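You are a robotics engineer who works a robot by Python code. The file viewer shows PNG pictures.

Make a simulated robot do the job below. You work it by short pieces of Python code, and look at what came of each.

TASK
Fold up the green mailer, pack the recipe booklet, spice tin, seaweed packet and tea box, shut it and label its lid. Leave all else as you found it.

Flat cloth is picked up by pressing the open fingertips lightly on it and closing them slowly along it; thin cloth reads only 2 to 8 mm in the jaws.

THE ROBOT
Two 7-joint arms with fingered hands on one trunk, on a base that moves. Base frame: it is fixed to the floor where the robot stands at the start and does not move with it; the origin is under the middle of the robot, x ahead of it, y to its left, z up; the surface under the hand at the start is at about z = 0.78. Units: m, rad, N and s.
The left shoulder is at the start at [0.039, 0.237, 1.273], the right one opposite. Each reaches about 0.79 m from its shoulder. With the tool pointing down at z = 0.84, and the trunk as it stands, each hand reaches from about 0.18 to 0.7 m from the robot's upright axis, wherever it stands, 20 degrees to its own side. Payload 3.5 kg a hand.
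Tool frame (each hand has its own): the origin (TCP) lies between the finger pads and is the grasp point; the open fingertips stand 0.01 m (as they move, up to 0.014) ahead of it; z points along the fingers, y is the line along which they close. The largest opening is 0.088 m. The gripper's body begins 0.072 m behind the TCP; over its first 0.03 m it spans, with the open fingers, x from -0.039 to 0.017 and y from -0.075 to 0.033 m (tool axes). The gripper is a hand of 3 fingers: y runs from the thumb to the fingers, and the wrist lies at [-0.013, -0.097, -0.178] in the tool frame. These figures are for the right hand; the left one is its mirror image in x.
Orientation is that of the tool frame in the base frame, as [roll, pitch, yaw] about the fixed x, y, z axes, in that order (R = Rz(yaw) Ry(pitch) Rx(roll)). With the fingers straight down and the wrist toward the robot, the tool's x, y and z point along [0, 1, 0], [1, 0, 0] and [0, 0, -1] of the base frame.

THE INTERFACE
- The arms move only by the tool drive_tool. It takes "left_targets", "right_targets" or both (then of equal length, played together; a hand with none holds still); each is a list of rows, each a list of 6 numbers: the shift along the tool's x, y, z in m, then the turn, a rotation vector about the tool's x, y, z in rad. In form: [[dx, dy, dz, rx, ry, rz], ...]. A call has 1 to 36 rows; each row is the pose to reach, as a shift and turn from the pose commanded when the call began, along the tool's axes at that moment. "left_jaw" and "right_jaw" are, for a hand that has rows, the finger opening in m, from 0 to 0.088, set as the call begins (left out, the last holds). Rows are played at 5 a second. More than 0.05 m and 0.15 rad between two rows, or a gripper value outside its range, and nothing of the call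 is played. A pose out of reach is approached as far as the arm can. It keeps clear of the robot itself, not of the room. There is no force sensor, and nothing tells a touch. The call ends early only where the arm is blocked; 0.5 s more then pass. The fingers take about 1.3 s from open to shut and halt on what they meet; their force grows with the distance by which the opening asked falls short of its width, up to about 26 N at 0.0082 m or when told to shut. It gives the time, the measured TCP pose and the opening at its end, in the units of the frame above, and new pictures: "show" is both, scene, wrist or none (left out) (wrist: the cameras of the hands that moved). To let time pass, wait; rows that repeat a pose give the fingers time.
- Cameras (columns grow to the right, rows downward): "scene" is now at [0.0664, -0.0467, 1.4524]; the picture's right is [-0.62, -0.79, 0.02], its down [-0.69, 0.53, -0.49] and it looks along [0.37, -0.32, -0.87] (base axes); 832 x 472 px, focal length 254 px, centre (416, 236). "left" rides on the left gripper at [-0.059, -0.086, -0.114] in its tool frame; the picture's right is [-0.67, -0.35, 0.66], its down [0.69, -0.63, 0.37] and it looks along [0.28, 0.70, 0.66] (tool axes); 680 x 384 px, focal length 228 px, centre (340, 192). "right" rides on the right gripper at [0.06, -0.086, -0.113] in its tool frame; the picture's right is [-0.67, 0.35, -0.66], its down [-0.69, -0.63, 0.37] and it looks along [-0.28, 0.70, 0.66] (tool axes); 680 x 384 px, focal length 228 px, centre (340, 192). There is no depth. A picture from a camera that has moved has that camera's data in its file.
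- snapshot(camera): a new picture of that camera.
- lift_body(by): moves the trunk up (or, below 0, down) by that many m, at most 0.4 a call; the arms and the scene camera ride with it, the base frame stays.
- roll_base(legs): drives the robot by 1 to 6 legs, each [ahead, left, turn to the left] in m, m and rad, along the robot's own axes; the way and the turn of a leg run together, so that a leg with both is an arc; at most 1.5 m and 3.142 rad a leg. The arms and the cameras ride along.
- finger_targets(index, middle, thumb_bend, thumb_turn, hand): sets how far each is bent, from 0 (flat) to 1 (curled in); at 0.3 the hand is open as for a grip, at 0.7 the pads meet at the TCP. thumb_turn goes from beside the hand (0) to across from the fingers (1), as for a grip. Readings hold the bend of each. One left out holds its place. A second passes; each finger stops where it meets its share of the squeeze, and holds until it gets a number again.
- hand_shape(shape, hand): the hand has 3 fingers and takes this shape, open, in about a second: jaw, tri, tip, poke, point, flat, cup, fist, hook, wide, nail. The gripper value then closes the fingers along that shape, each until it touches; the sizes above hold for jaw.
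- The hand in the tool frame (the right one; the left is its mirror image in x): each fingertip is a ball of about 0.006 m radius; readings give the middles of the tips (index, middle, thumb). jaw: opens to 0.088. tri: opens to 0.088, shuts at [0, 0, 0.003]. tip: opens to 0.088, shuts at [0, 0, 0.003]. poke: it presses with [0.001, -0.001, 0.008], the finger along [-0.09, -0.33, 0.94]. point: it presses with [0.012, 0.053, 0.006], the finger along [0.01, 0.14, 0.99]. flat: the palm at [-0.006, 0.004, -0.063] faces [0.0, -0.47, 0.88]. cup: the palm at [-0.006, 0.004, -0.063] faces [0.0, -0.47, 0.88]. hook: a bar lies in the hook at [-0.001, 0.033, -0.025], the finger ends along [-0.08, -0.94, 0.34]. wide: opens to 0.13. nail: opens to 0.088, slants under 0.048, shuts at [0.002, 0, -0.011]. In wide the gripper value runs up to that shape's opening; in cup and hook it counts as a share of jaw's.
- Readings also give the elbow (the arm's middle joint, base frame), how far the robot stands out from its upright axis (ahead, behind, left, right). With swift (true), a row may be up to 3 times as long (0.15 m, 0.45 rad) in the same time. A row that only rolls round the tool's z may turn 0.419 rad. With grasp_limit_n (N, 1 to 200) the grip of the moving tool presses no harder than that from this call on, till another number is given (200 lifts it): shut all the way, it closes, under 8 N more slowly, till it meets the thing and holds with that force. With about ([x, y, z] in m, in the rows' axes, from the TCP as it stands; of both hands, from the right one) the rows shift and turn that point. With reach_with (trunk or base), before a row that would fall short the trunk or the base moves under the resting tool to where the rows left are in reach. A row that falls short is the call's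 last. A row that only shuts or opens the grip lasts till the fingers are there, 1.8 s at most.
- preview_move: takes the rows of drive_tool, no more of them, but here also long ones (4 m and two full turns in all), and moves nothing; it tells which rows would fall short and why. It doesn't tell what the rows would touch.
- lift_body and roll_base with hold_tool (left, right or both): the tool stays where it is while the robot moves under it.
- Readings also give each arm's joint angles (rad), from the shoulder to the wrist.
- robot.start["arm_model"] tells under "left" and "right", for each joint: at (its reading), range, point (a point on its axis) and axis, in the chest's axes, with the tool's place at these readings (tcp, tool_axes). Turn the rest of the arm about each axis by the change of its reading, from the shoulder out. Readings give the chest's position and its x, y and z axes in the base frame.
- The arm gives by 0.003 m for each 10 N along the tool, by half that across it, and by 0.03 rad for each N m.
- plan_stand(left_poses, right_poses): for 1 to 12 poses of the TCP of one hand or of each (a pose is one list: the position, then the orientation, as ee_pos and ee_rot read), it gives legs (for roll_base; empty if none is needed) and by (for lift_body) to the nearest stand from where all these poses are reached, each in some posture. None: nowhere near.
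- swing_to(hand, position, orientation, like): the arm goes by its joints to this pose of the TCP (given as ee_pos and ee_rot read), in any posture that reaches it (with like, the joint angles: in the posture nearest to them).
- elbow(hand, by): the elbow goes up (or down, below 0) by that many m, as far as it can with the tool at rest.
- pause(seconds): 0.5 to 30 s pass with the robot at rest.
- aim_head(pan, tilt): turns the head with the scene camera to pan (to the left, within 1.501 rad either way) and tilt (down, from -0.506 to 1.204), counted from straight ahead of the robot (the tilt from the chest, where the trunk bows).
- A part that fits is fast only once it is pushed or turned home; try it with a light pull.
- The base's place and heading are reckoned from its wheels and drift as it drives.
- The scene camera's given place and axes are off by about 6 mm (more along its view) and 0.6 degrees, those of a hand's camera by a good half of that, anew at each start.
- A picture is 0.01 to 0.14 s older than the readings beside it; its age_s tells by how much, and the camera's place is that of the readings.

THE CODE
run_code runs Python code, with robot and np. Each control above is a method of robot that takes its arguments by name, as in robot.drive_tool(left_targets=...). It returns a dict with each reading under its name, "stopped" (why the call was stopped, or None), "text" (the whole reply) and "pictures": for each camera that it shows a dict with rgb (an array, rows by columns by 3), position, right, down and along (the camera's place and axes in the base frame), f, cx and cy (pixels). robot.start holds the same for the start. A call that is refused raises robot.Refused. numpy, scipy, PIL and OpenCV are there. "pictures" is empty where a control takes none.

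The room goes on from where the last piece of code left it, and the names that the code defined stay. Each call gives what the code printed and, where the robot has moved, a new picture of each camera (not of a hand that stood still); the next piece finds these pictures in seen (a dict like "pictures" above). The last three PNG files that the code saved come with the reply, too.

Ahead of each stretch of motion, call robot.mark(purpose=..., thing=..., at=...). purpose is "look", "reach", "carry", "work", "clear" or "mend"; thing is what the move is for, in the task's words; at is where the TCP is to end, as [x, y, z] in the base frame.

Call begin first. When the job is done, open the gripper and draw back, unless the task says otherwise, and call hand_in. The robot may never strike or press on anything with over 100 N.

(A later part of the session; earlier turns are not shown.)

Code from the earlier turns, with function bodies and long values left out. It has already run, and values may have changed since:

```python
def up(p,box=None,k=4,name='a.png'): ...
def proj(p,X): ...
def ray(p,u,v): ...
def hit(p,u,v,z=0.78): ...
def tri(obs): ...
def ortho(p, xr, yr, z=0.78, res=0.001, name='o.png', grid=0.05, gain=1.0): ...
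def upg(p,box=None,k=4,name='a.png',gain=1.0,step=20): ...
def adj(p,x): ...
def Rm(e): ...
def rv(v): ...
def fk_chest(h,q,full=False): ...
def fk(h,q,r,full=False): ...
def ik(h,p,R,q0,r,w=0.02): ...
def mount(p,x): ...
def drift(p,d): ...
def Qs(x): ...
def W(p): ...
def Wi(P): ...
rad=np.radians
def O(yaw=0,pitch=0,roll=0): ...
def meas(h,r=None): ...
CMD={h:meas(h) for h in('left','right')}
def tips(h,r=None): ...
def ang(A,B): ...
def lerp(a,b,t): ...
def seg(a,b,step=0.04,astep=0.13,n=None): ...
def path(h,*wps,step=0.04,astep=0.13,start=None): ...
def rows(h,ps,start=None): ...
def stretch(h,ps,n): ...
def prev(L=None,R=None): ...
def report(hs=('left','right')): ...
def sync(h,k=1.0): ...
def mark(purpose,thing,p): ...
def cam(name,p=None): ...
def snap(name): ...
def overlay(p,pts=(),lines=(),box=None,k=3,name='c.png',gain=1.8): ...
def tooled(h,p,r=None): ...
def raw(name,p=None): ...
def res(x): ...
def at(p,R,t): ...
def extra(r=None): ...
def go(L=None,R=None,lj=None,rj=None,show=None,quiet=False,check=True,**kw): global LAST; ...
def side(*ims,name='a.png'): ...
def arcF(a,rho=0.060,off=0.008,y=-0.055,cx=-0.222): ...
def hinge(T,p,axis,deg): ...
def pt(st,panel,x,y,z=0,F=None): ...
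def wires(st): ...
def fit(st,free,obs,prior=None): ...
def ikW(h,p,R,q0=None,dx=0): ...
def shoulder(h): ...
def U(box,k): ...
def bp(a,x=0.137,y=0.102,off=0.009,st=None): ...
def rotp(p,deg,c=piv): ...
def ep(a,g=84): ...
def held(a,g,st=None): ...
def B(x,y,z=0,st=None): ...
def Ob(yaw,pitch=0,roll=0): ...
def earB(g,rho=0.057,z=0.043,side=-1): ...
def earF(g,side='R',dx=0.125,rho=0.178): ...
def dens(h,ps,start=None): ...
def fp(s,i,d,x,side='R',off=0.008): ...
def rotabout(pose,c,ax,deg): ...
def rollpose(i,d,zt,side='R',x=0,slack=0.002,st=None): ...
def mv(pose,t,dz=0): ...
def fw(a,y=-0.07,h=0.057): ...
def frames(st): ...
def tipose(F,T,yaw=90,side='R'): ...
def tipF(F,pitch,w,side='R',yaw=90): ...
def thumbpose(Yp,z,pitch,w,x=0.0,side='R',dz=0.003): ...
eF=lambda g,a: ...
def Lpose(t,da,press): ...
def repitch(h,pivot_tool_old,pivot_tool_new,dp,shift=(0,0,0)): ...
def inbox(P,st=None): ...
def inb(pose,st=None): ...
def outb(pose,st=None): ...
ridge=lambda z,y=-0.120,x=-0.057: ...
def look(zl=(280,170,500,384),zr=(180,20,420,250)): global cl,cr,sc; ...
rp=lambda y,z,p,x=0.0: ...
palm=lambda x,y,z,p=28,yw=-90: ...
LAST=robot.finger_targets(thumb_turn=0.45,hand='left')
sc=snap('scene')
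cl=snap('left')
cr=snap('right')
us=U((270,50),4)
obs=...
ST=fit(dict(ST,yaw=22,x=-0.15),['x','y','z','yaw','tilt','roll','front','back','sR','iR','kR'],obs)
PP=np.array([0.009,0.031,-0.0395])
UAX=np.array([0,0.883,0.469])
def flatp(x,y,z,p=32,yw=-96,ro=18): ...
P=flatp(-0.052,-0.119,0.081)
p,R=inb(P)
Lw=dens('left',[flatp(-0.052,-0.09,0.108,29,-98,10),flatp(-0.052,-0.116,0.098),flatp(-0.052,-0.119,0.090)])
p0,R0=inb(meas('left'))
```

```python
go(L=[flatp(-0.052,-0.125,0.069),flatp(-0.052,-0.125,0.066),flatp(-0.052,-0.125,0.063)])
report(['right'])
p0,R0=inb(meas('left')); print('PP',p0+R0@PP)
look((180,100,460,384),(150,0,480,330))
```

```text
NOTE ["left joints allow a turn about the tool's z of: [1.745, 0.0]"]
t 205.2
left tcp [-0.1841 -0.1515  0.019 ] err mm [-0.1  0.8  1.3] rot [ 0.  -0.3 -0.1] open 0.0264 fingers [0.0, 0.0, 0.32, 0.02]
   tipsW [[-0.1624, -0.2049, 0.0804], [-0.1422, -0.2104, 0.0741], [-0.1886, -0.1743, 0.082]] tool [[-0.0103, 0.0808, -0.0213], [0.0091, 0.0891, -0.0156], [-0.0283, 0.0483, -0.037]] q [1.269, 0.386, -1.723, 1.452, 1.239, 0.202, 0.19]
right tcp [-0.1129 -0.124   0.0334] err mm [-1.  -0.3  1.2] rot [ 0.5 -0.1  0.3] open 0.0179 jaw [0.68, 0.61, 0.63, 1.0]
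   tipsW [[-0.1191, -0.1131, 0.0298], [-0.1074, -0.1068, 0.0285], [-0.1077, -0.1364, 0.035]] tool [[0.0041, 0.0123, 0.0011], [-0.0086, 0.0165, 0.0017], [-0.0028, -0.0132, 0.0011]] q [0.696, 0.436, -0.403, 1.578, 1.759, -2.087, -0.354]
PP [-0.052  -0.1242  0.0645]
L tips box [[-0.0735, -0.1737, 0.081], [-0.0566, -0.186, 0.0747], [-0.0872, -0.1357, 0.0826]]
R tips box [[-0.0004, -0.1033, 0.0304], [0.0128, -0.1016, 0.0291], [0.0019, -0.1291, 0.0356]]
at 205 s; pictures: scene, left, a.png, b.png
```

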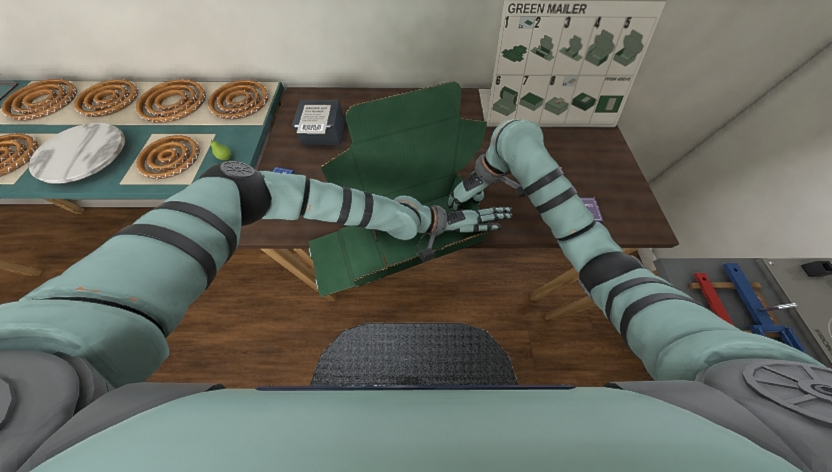

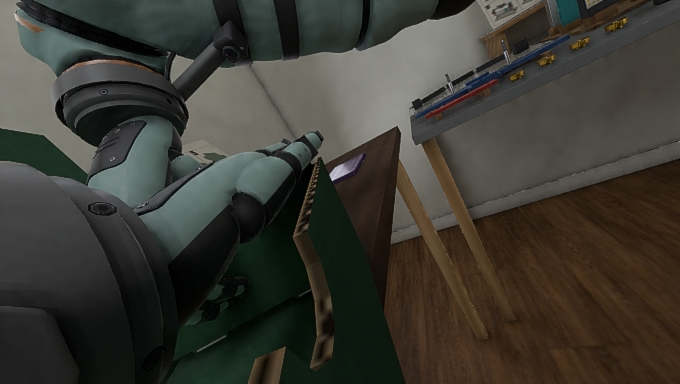

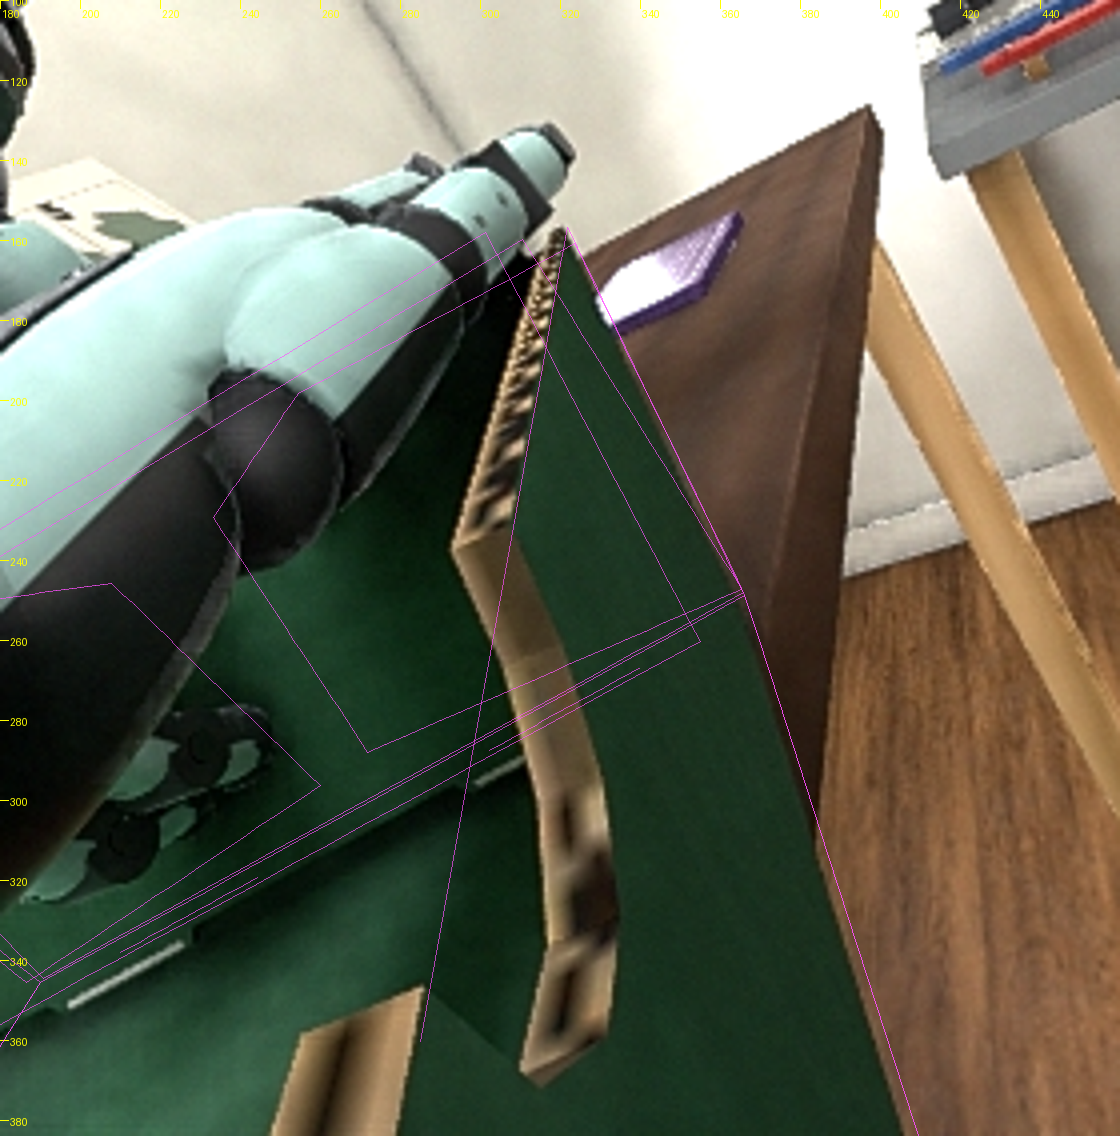

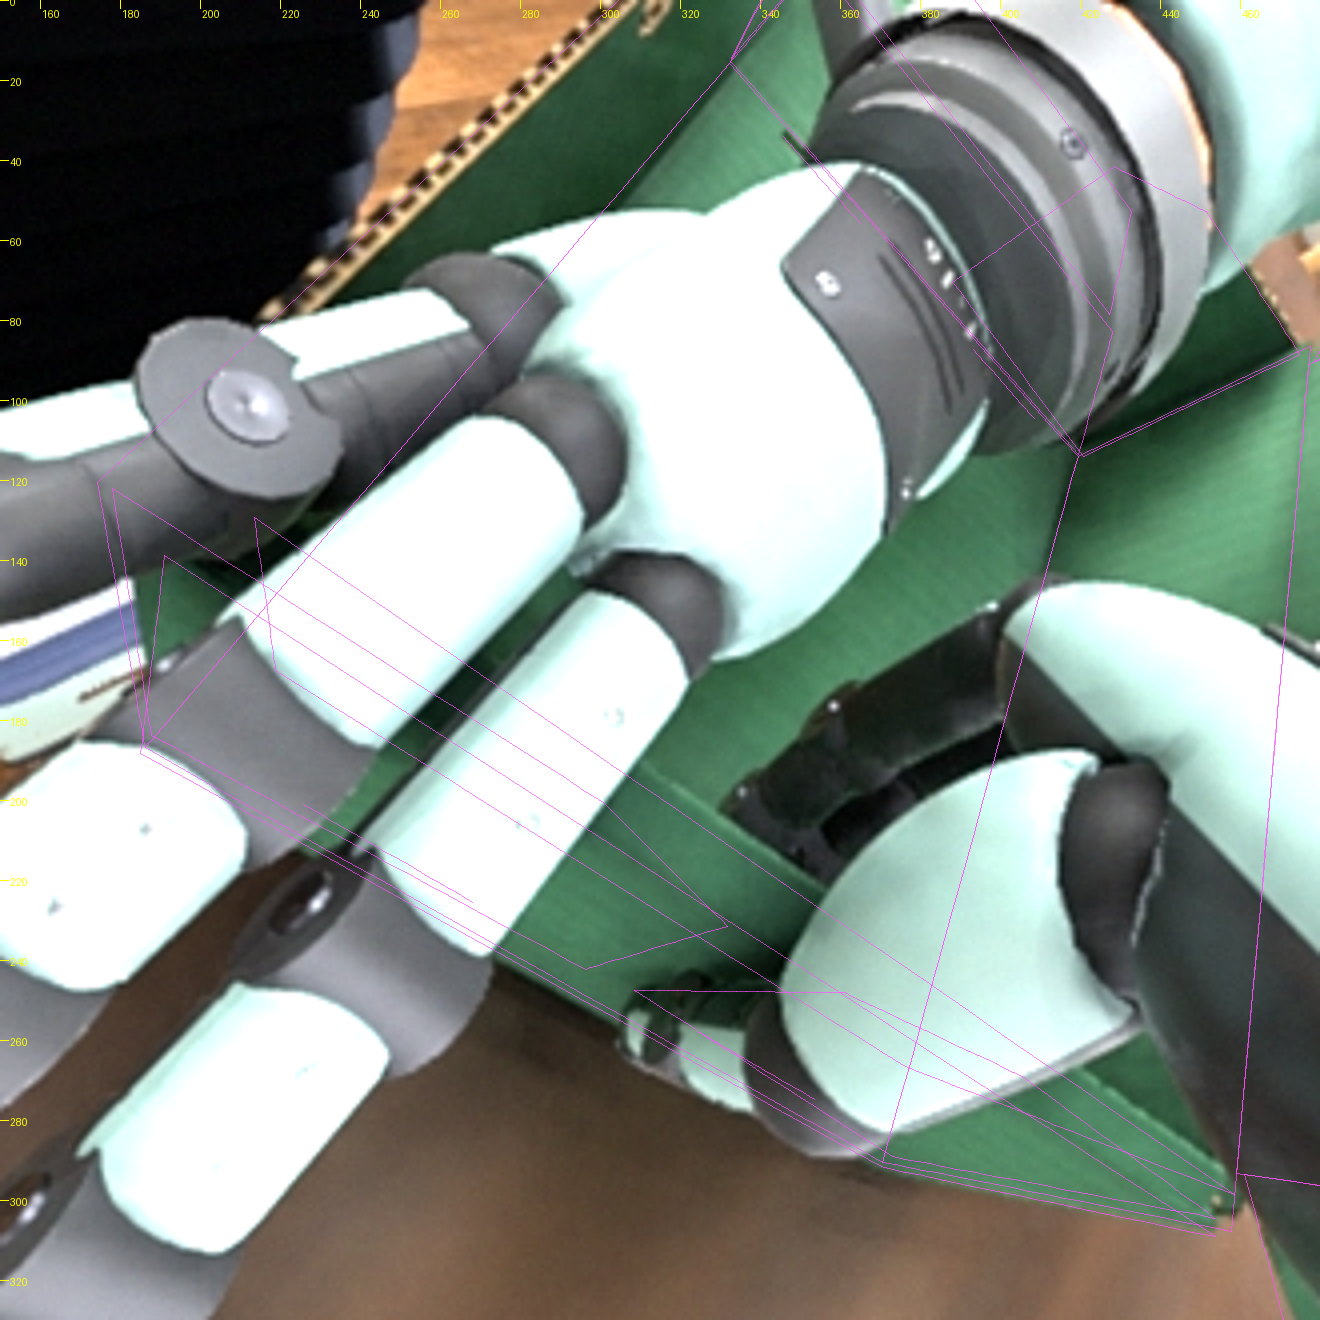

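```python
go(L=[flatp(-0.053,-0.125,0.061,ro=21),flatp(-0.053,-0.125,0.058,ro=24),flatp(-0.053,-0.125,0.055,ro=25)])
report(['right'])
p0,R0=inb(meas('left')); print('PP',p0+R0@PP)
look((150,100,460,384),(150,0,480,330))
```

```text
NOTE ["left joints allow a turn about the tool's z of: [1.396, 0.0]"]
t 206.1
left tcp [-0.1893 -0.1519  0.0202] err mm [0.8 1.9 7.3] rot [-0.1 -1.5 -0.1] open 0.0264 fingers [0.0, 0.0, 0.32, 0.03]
   tipsW [[-0.1622, -0.2035, 0.0809], [-0.1433, -0.2086, 0.0765], [-0.1879, -0.1725, 0.084]] tool [[-0.0103, 0.0808, -0.0213], [0.0073, 0.09, -0.0187], [-0.0283, 0.0483, -0.037]] q [1.36, 0.354, -1.859, 1.412, 1.166, 0.365, 0.38]
right tcp [-0.113  -0.124   0.0333] err mm [-1.1 -0.3  1.1] rot [ 0.5 -0.2  0.2] open 0.0178 jaw [0.68, 0.61, 0.63, 1.0]
   tipsW [[-0.1192, -0.1131, 0.0297], [-0.1075, -0.1068, 0.0284], [-0.1079, -0.1364, 0.0349]] tool [[0.0041, 0.0123, 0.0011], [-0.0086, 0.0165, 0.0017], [-0.0028, -0.0132, 0.0011]] q [0.696, 0.435, -0.401, 1.573, 1.756, -2.086, -0.358]
PP [-0.0526 -0.1231  0.0631]
L tips box [[-0.0728, -0.1724, 0.0815], [-0.0571, -0.1839, 0.0771], [-0.0859, -0.1344, 0.0846]]
R tips box [[-0.0005, -0.1033, 0.0303], [0.0127, -0.1016, 0.029], [0.0018, -0.1291, 0.0355]]
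at 206 s; pictures: scene, left, a.png, b.png
```

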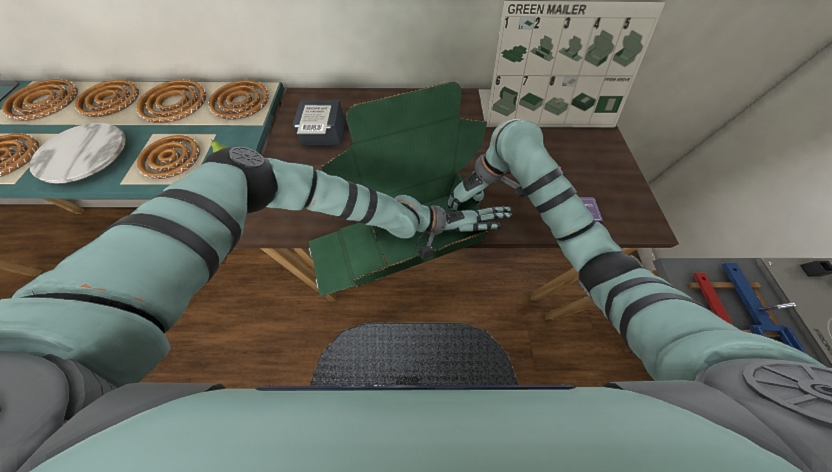

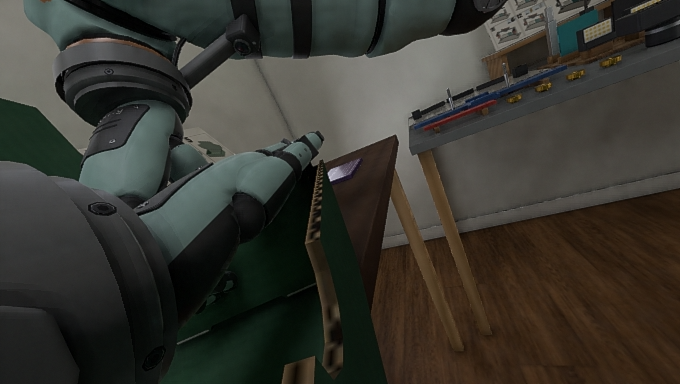

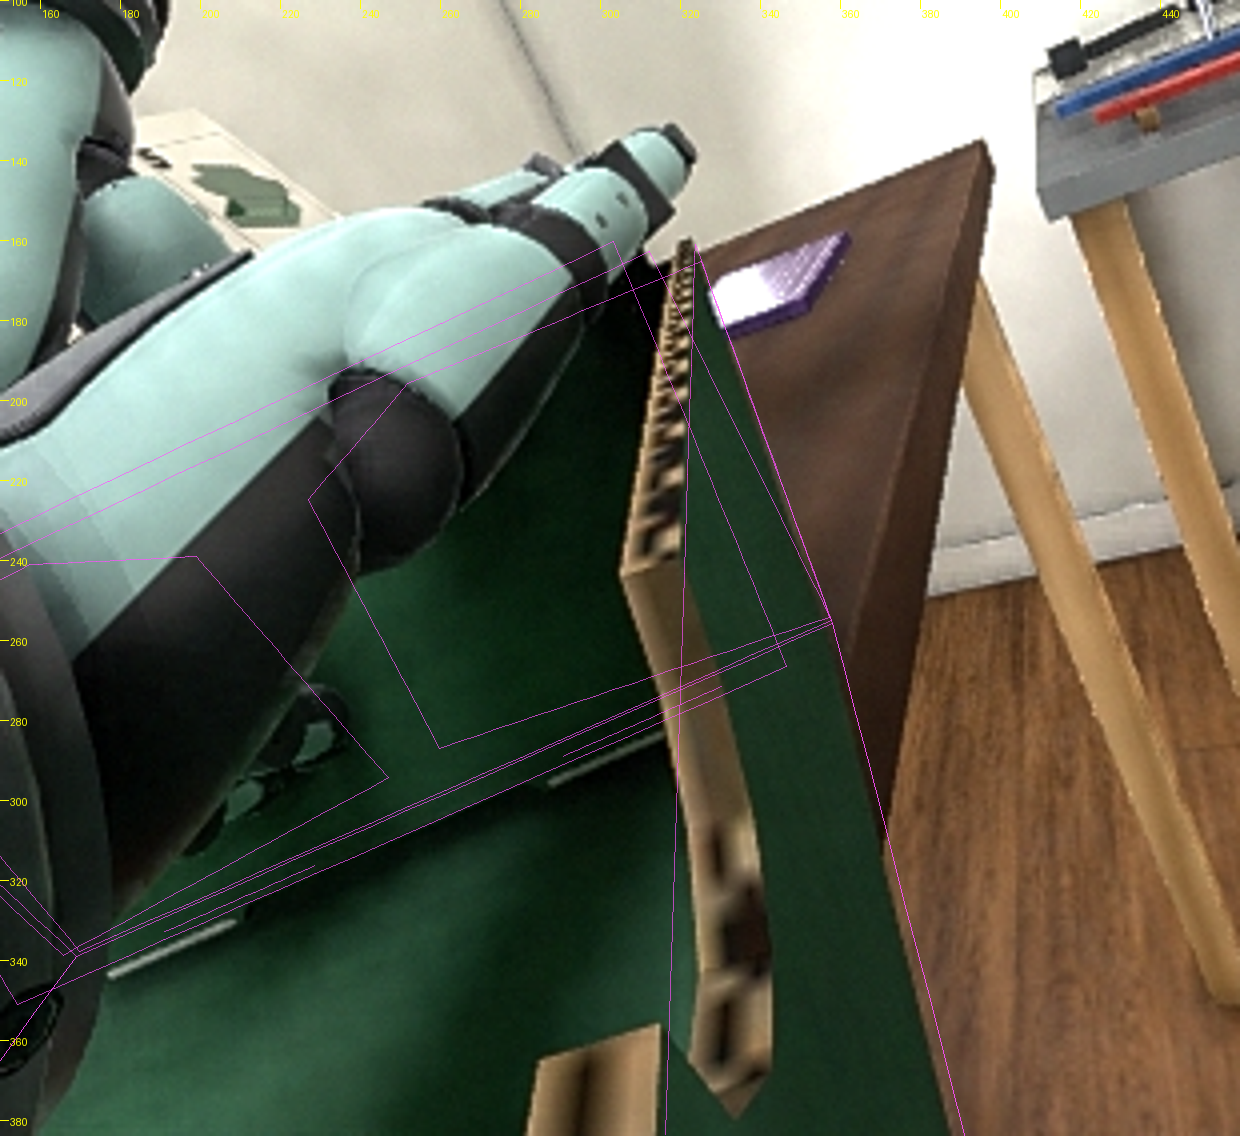

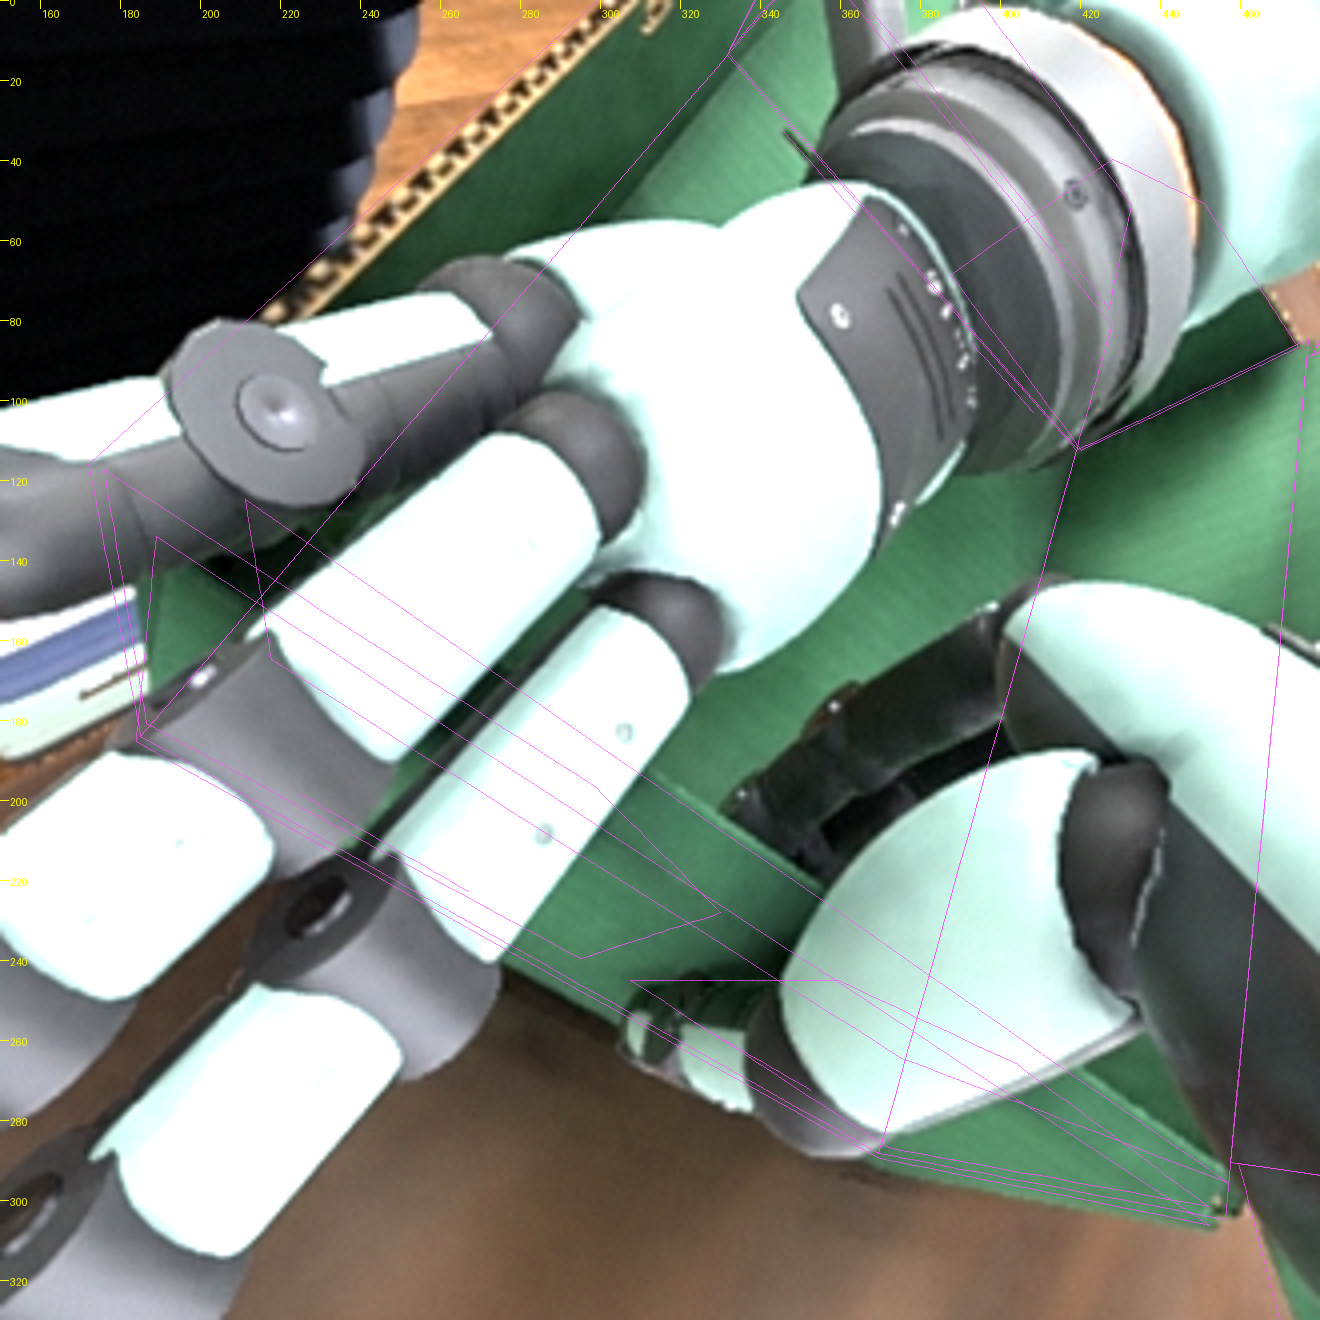

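```python
go(L=[flatp(-0.053,-0.125,0.053,ro=25),flatp(-0.053,-0.125,0.051,ro=25),flatp(-0.053,-0.125,0.051,ro=25)],R=[CMD['right']],rj=0.017)
p0,R0=inb(meas('left')); print('PP',p0+R0@PP)
look((150,100,460,384),(300,150,480,330))
```

```text
NOTE ["left joints allow a turn about the tool's z of: [1.396, 0.0]", "right joints allow a turn about the tool's z of: [2.094, -3.665]"]
t 207.1
left tcp [-0.1893 -0.1535  0.0195] err mm [ 0.8  0.3 10.6] rot [-0.2 -2.  -0.1] open 0.0259 fingers [0.0, 0.0, 0.7, 0.02]
   tipsW [[-0.1627, -0.205, 0.0806], [-0.1429, -0.2114, 0.0782], [-0.1895, -0.1734, 0.0816]] tool [[-0.0103, 0.0808, -0.0213], [0.0072, 0.0923, -0.0196], [-0.0284, 0.0465, -0.0358]] q [1.356, 0.349, -1.857, 1.403, 1.161, 0.365, 0.375]
right tcp [-0.1137 -0.1226  0.0327] err mm [-1.8  1.   0.5] rot [ 0.  -0.2  0.2] open 0.0185 jaw [0.63, 0.6, 0.63, 1.0]
   tipsW [[-0.1202, -0.1094, 0.0264], [-0.1075, -0.1056, 0.0268], [-0.1091, -0.1387, 0.0328]] tool [[0.004, 0.0152, 0.0032], [-0.0092, 0.0165, 0.0026], [-0.0015, -0.0163, 0.0034]] q [0.7, 0.435, -0.405, 1.569, 1.754, -2.087, -0.354]
PP [-0.0535 -0.1244  0.0626]
L tips box [[-0.0739, -0.1737, 0.0812], [-0.0576, -0.1867, 0.0788], [-0.0877, -0.1346, 0.0822]]
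R tips box [[-0.0001, -0.0995, 0.027], [0.0131, -0.1005, 0.0274], [-0.0002, -0.1308, 0.0334]]
at 207 s; pictures: scene, a.png, b.png
```

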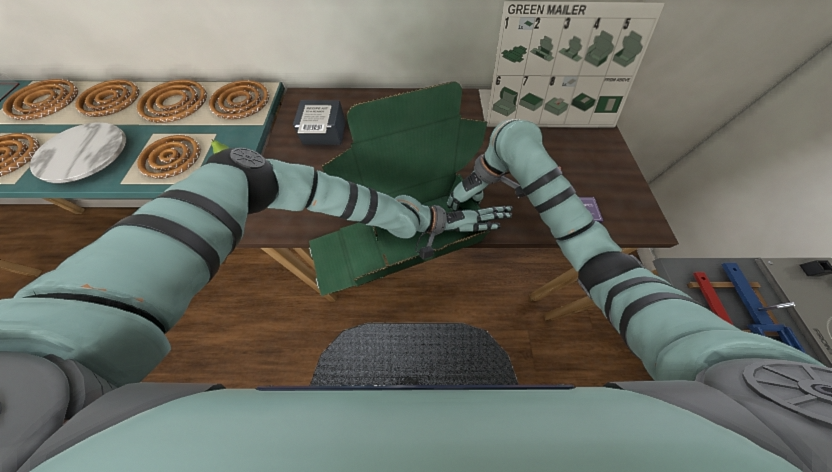

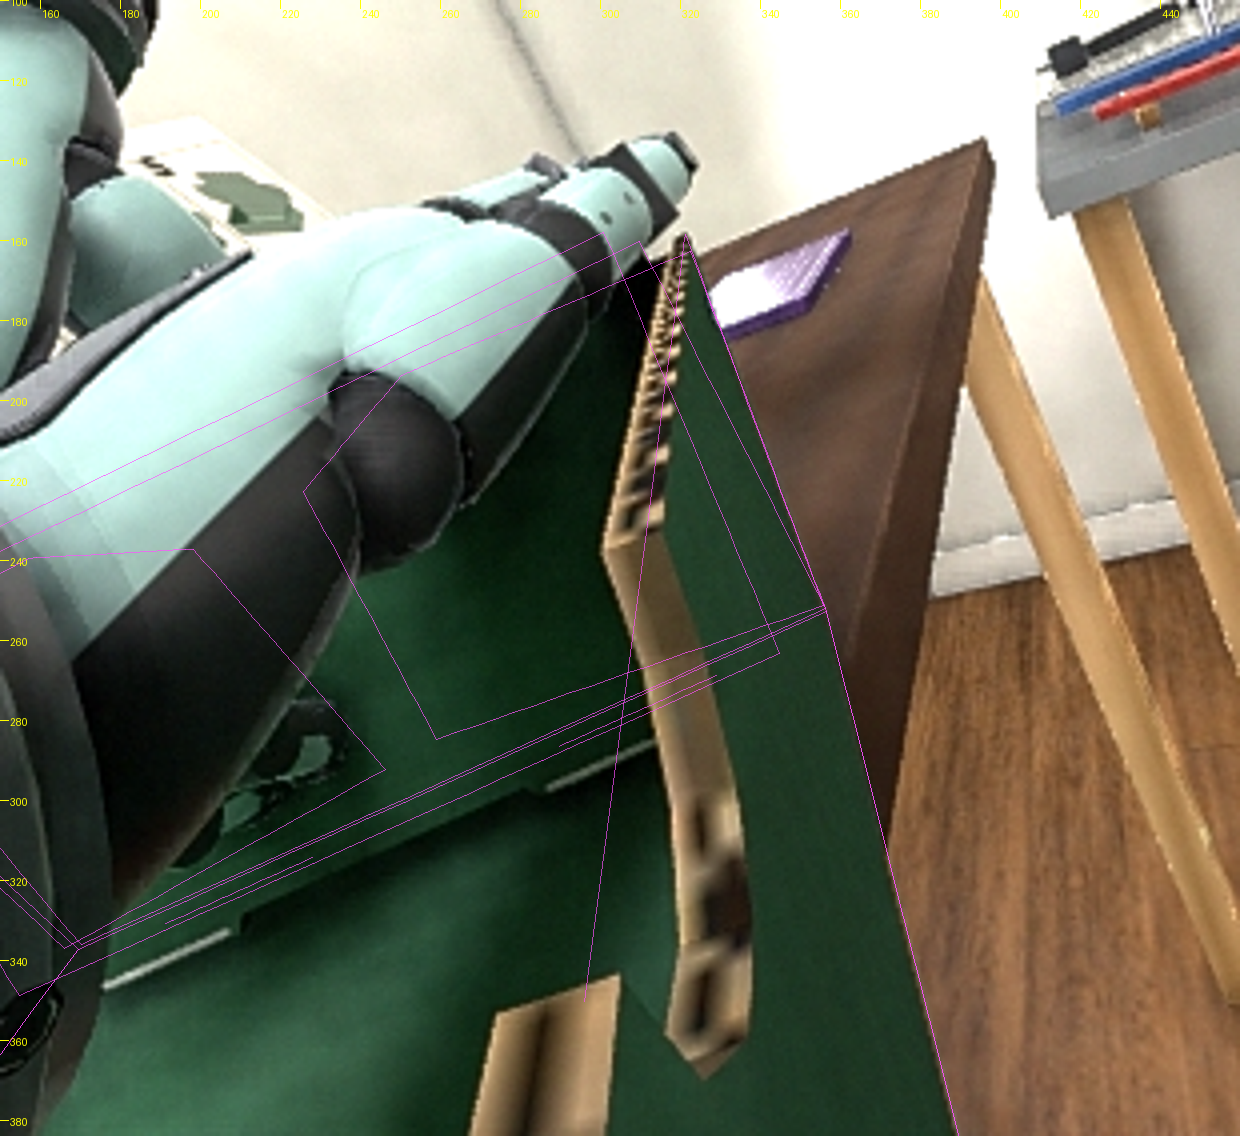

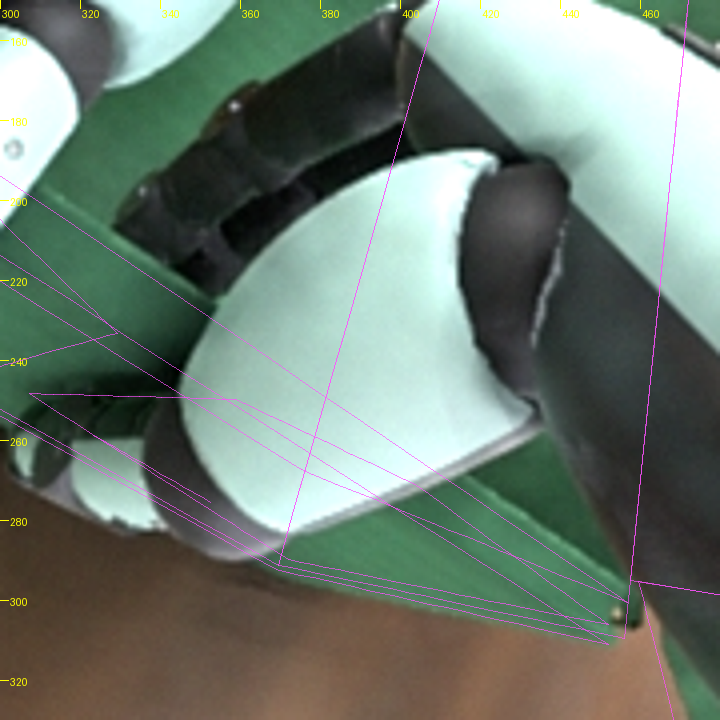

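```python
mark('work','green mailer',rp(-0.118,0.0205,-10,0.004)[0])
print(inb(CMD['right'])[0])
go(R=path('right',rp(-0.1138,0.0205,-8,0.004),step=0.004,astep=0.05),rj=0.022)
report(['left'])
print('R tips box',np.round(inbox(tips('right')),4).tolist())
go(L=[flatp(-0.053,-0.125,0.056,ro=25),flatp(-0.053,-0.125,0.061,ro=25),flatp(-0.053,-0.125,0.065,ro=25),flatp(-0.053,-0.125,0.066,ro=25),flatp(-0.053,-0.125,0.066,ro=25)],
   R=path('right',rp(-0.1165,0.0205,-10,0.004),step=0.0006),rj=0.0)
p0,R0=inb(meas('left')); print('PP',p0+R0@PP)
look((150,100,460,384),(150,0,480,330))
```

```text
[ 0.0025 -0.1158  0.0328]
NOTE ["right joints allow a turn about the tool's z of: [2.094, -3.316]"]
t 208.4
right tcp [-0.1134 -0.1198  0.0202] err mm [-2.2  1.5  0.3] rot [-0.2 -0.4 -0.1] open 0.0228 jaw [0.61, 0.6, 0.61, 1.0]
   tipsW [[-0.1225, -0.1057, 0.0149], [-0.1109, -0.1011, 0.0145], [-0.1047, -0.1374, 0.0199]] tool [[0.0036, 0.017, 0.0028], [-0.0089, 0.0173, 0.0033], [-0.0019, -0.0193, 0.0031]] q [0.714, 0.414, -0.398, 1.473, 1.838, -2.115, -0.559]
left tcp [-0.1898 -0.1527  0.0192] err mm [ 0.3  1.  10.3] rot [-0.2 -2.1 -0. ] open 0.026 fingers [0.0, 0.0, 0.7, 0.02]
   tipsW [[-0.1632, -0.2041, 0.0803], [-0.1433, -0.2105, 0.078], [-0.19, -0.1726, 0.0813]] tool [[-0.0103, 0.0808, -0.0213], [0.0072, 0.0923, -0.0196], [-0.0284, 0.0465, -0.0358]] q [1.353, 0.351, -1.855, 1.403, 1.161, 0.367, 0.372]
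R tips box [[-0.001, -0.0952, 0.0155], [0.0115, -0.095, 0.0151], [0.0044, -0.1312, 0.0205]]
NOTE ["left joints allow a turn about the tool's z of: [1.396, 0.0]", "right joints allow a turn about the tool's z of: [2.094, -2.618]"]
t 209.9
left tcp [-0.1896 -0.1528  0.0246] err mm [0.5 1.  0.7] rot [-0.  -0.1  0. ] open 0.0247 fingers [0.0, 0.0, 0.7, 0.02]
   tipsW [[-0.1609, -0.2044, 0.0846], [-0.1412, -0.2107, 0.0768], [-0.1864, -0.1729, 0.0851]] tool [[-0.0103, 0.0808, -0.0213], [0.0091, 0.0899, -0.016], [-0.0266, 0.0463, -0.035]] q [1.365, 0.363, -1.852, 1.433, 1.178, 0.347, 0.396]
right tcp [-0.1101 -0.1247  0.0204] err mm [ 0.2 -0.8  0.5] rot [ 0.2 -0.1 -0.1] open 0.0108 jaw [0.68, 0.66, 0.66, 1.0]
   tipsW [[-0.1236, -0.1207, 0.0169], [-0.1061, -0.1121, 0.0175], [-0.1074, -0.1324, 0.0207]] tool [[0.0112, 0.0089, 0.002], [-0.0082, 0.0107, 0.0011], [0.0002, -0.0081, 0.0011]] q [0.717, 0.422, -0.414, 1.487, 1.824, -2.122, -0.539]
PP [-0.0523 -0.1242  0.0668]
L tips box [[-0.072, -0.1738, 0.0852], [-0.0558, -0.1866, 0.0774], [-0.0846, -0.1352, 0.0857]]
R tips box [[-0.0073, -0.1089, 0.0175], [0.0121, -0.107, 0.0181], [0.0036, -0.1255, 0.0213]]
at 210 s; pictures: scene, right, left, a.png, b.png
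```

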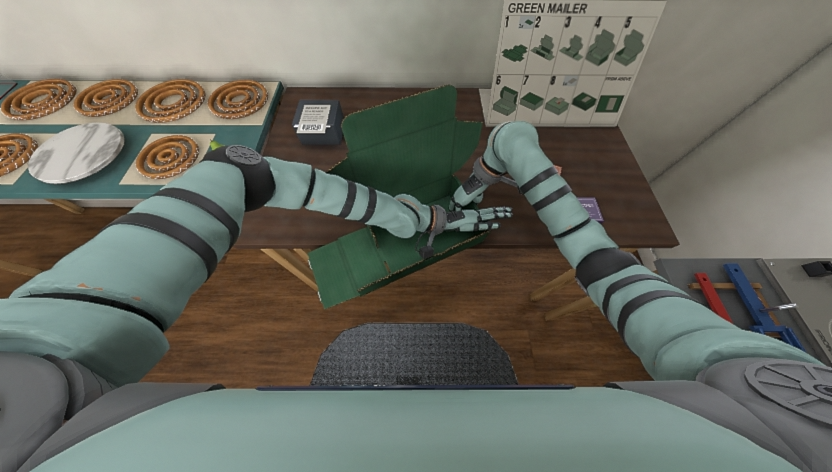

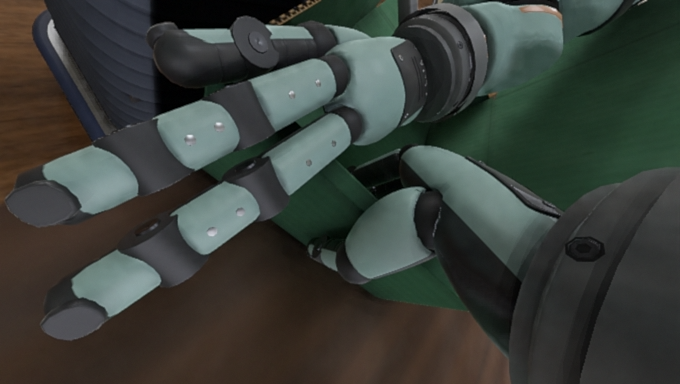

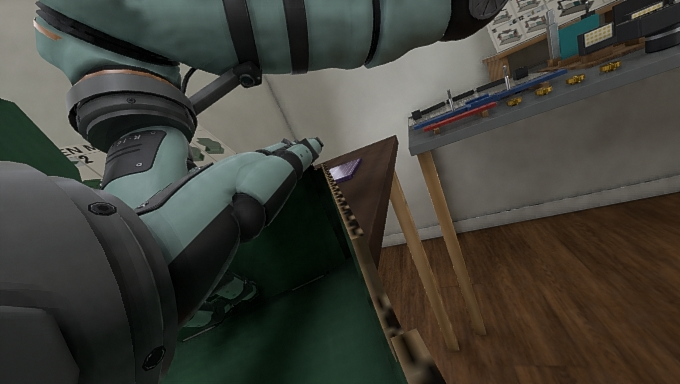

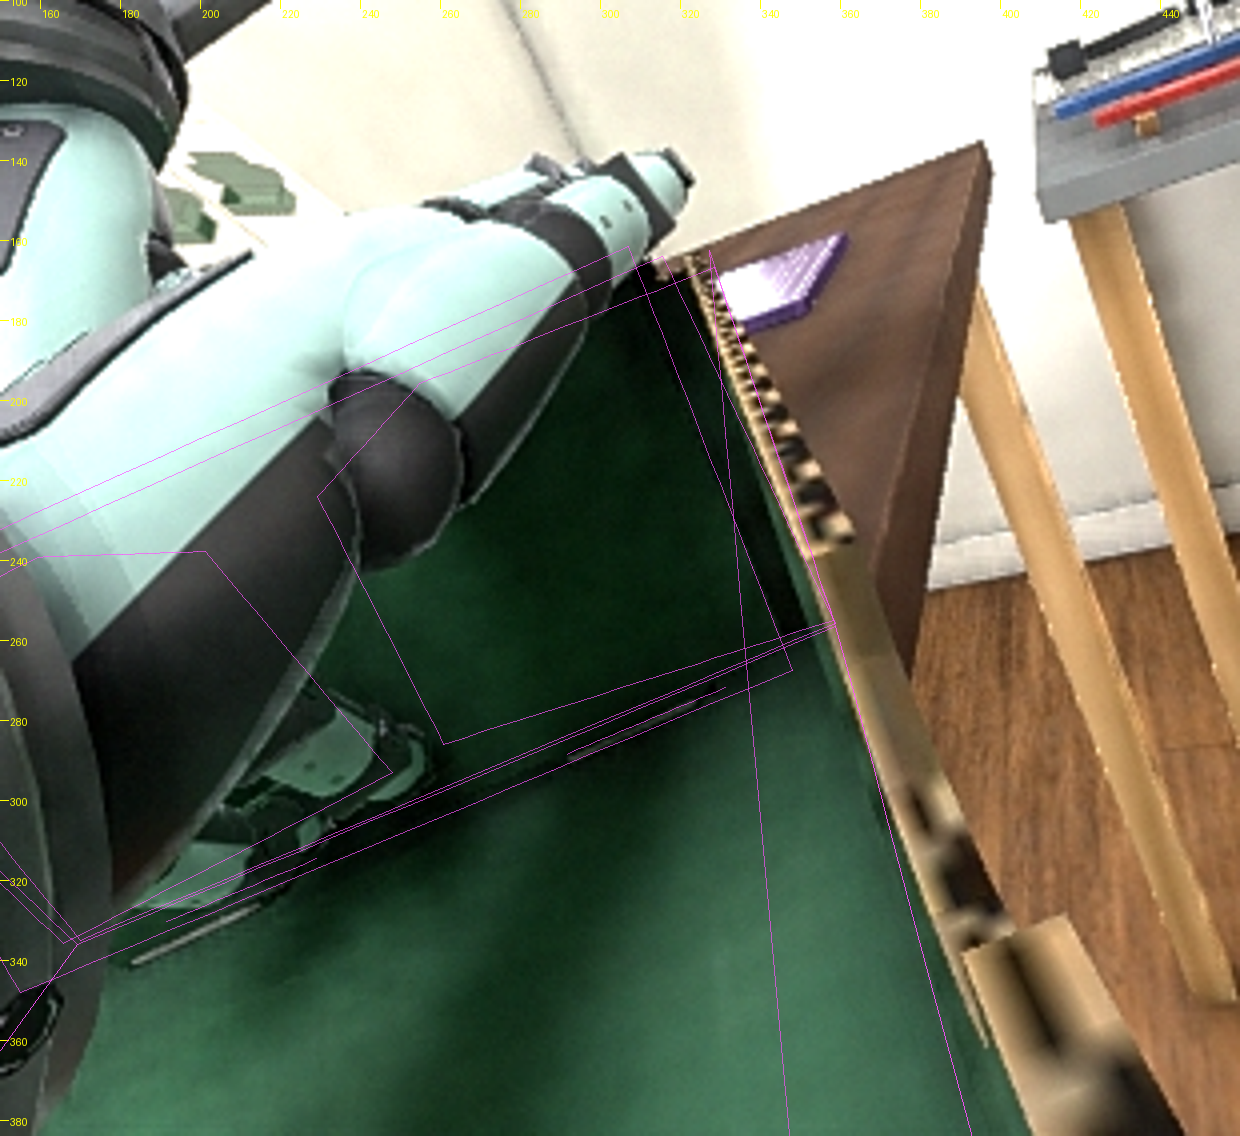

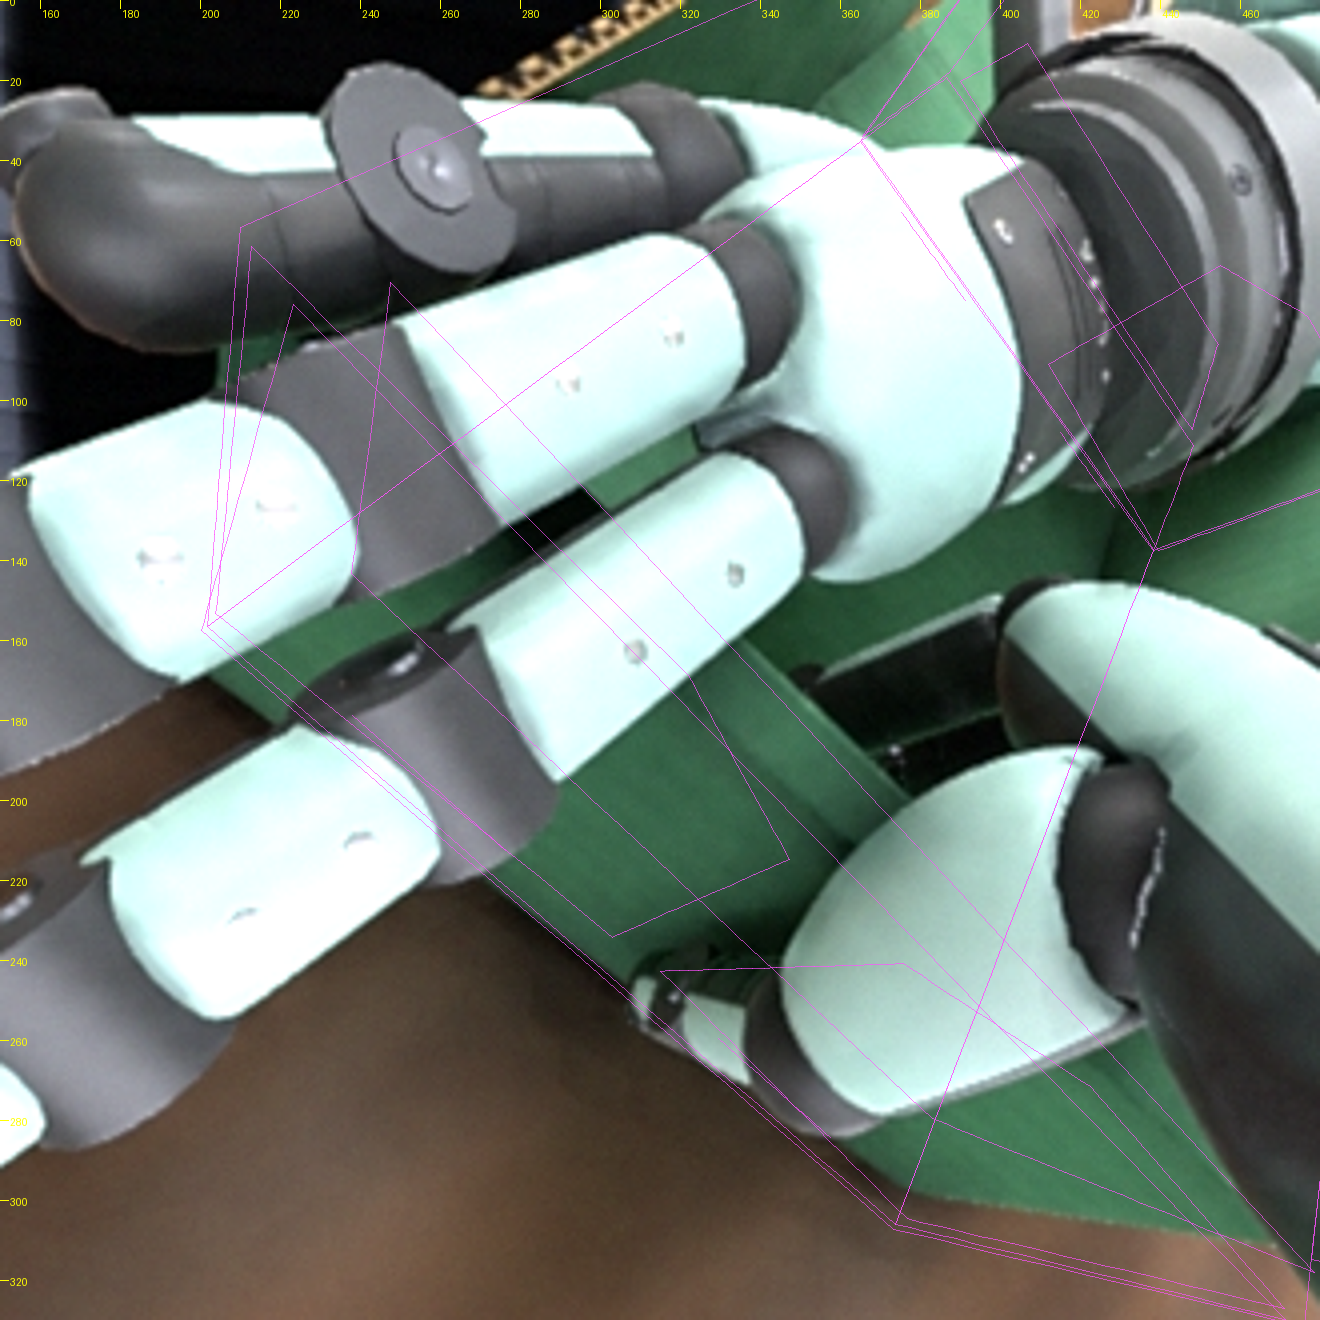

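```python
upg(cl,(170,220,390,370),6,'a.png',4.0,10)
upg(sc,(290,70,540,320),4,'c.png',1.5,10)
upg(cr,(180,100,500,330),4,'b.png',2.5,10)
```

```text
at 210 s; pictures: a.png, c.png, b.png
```

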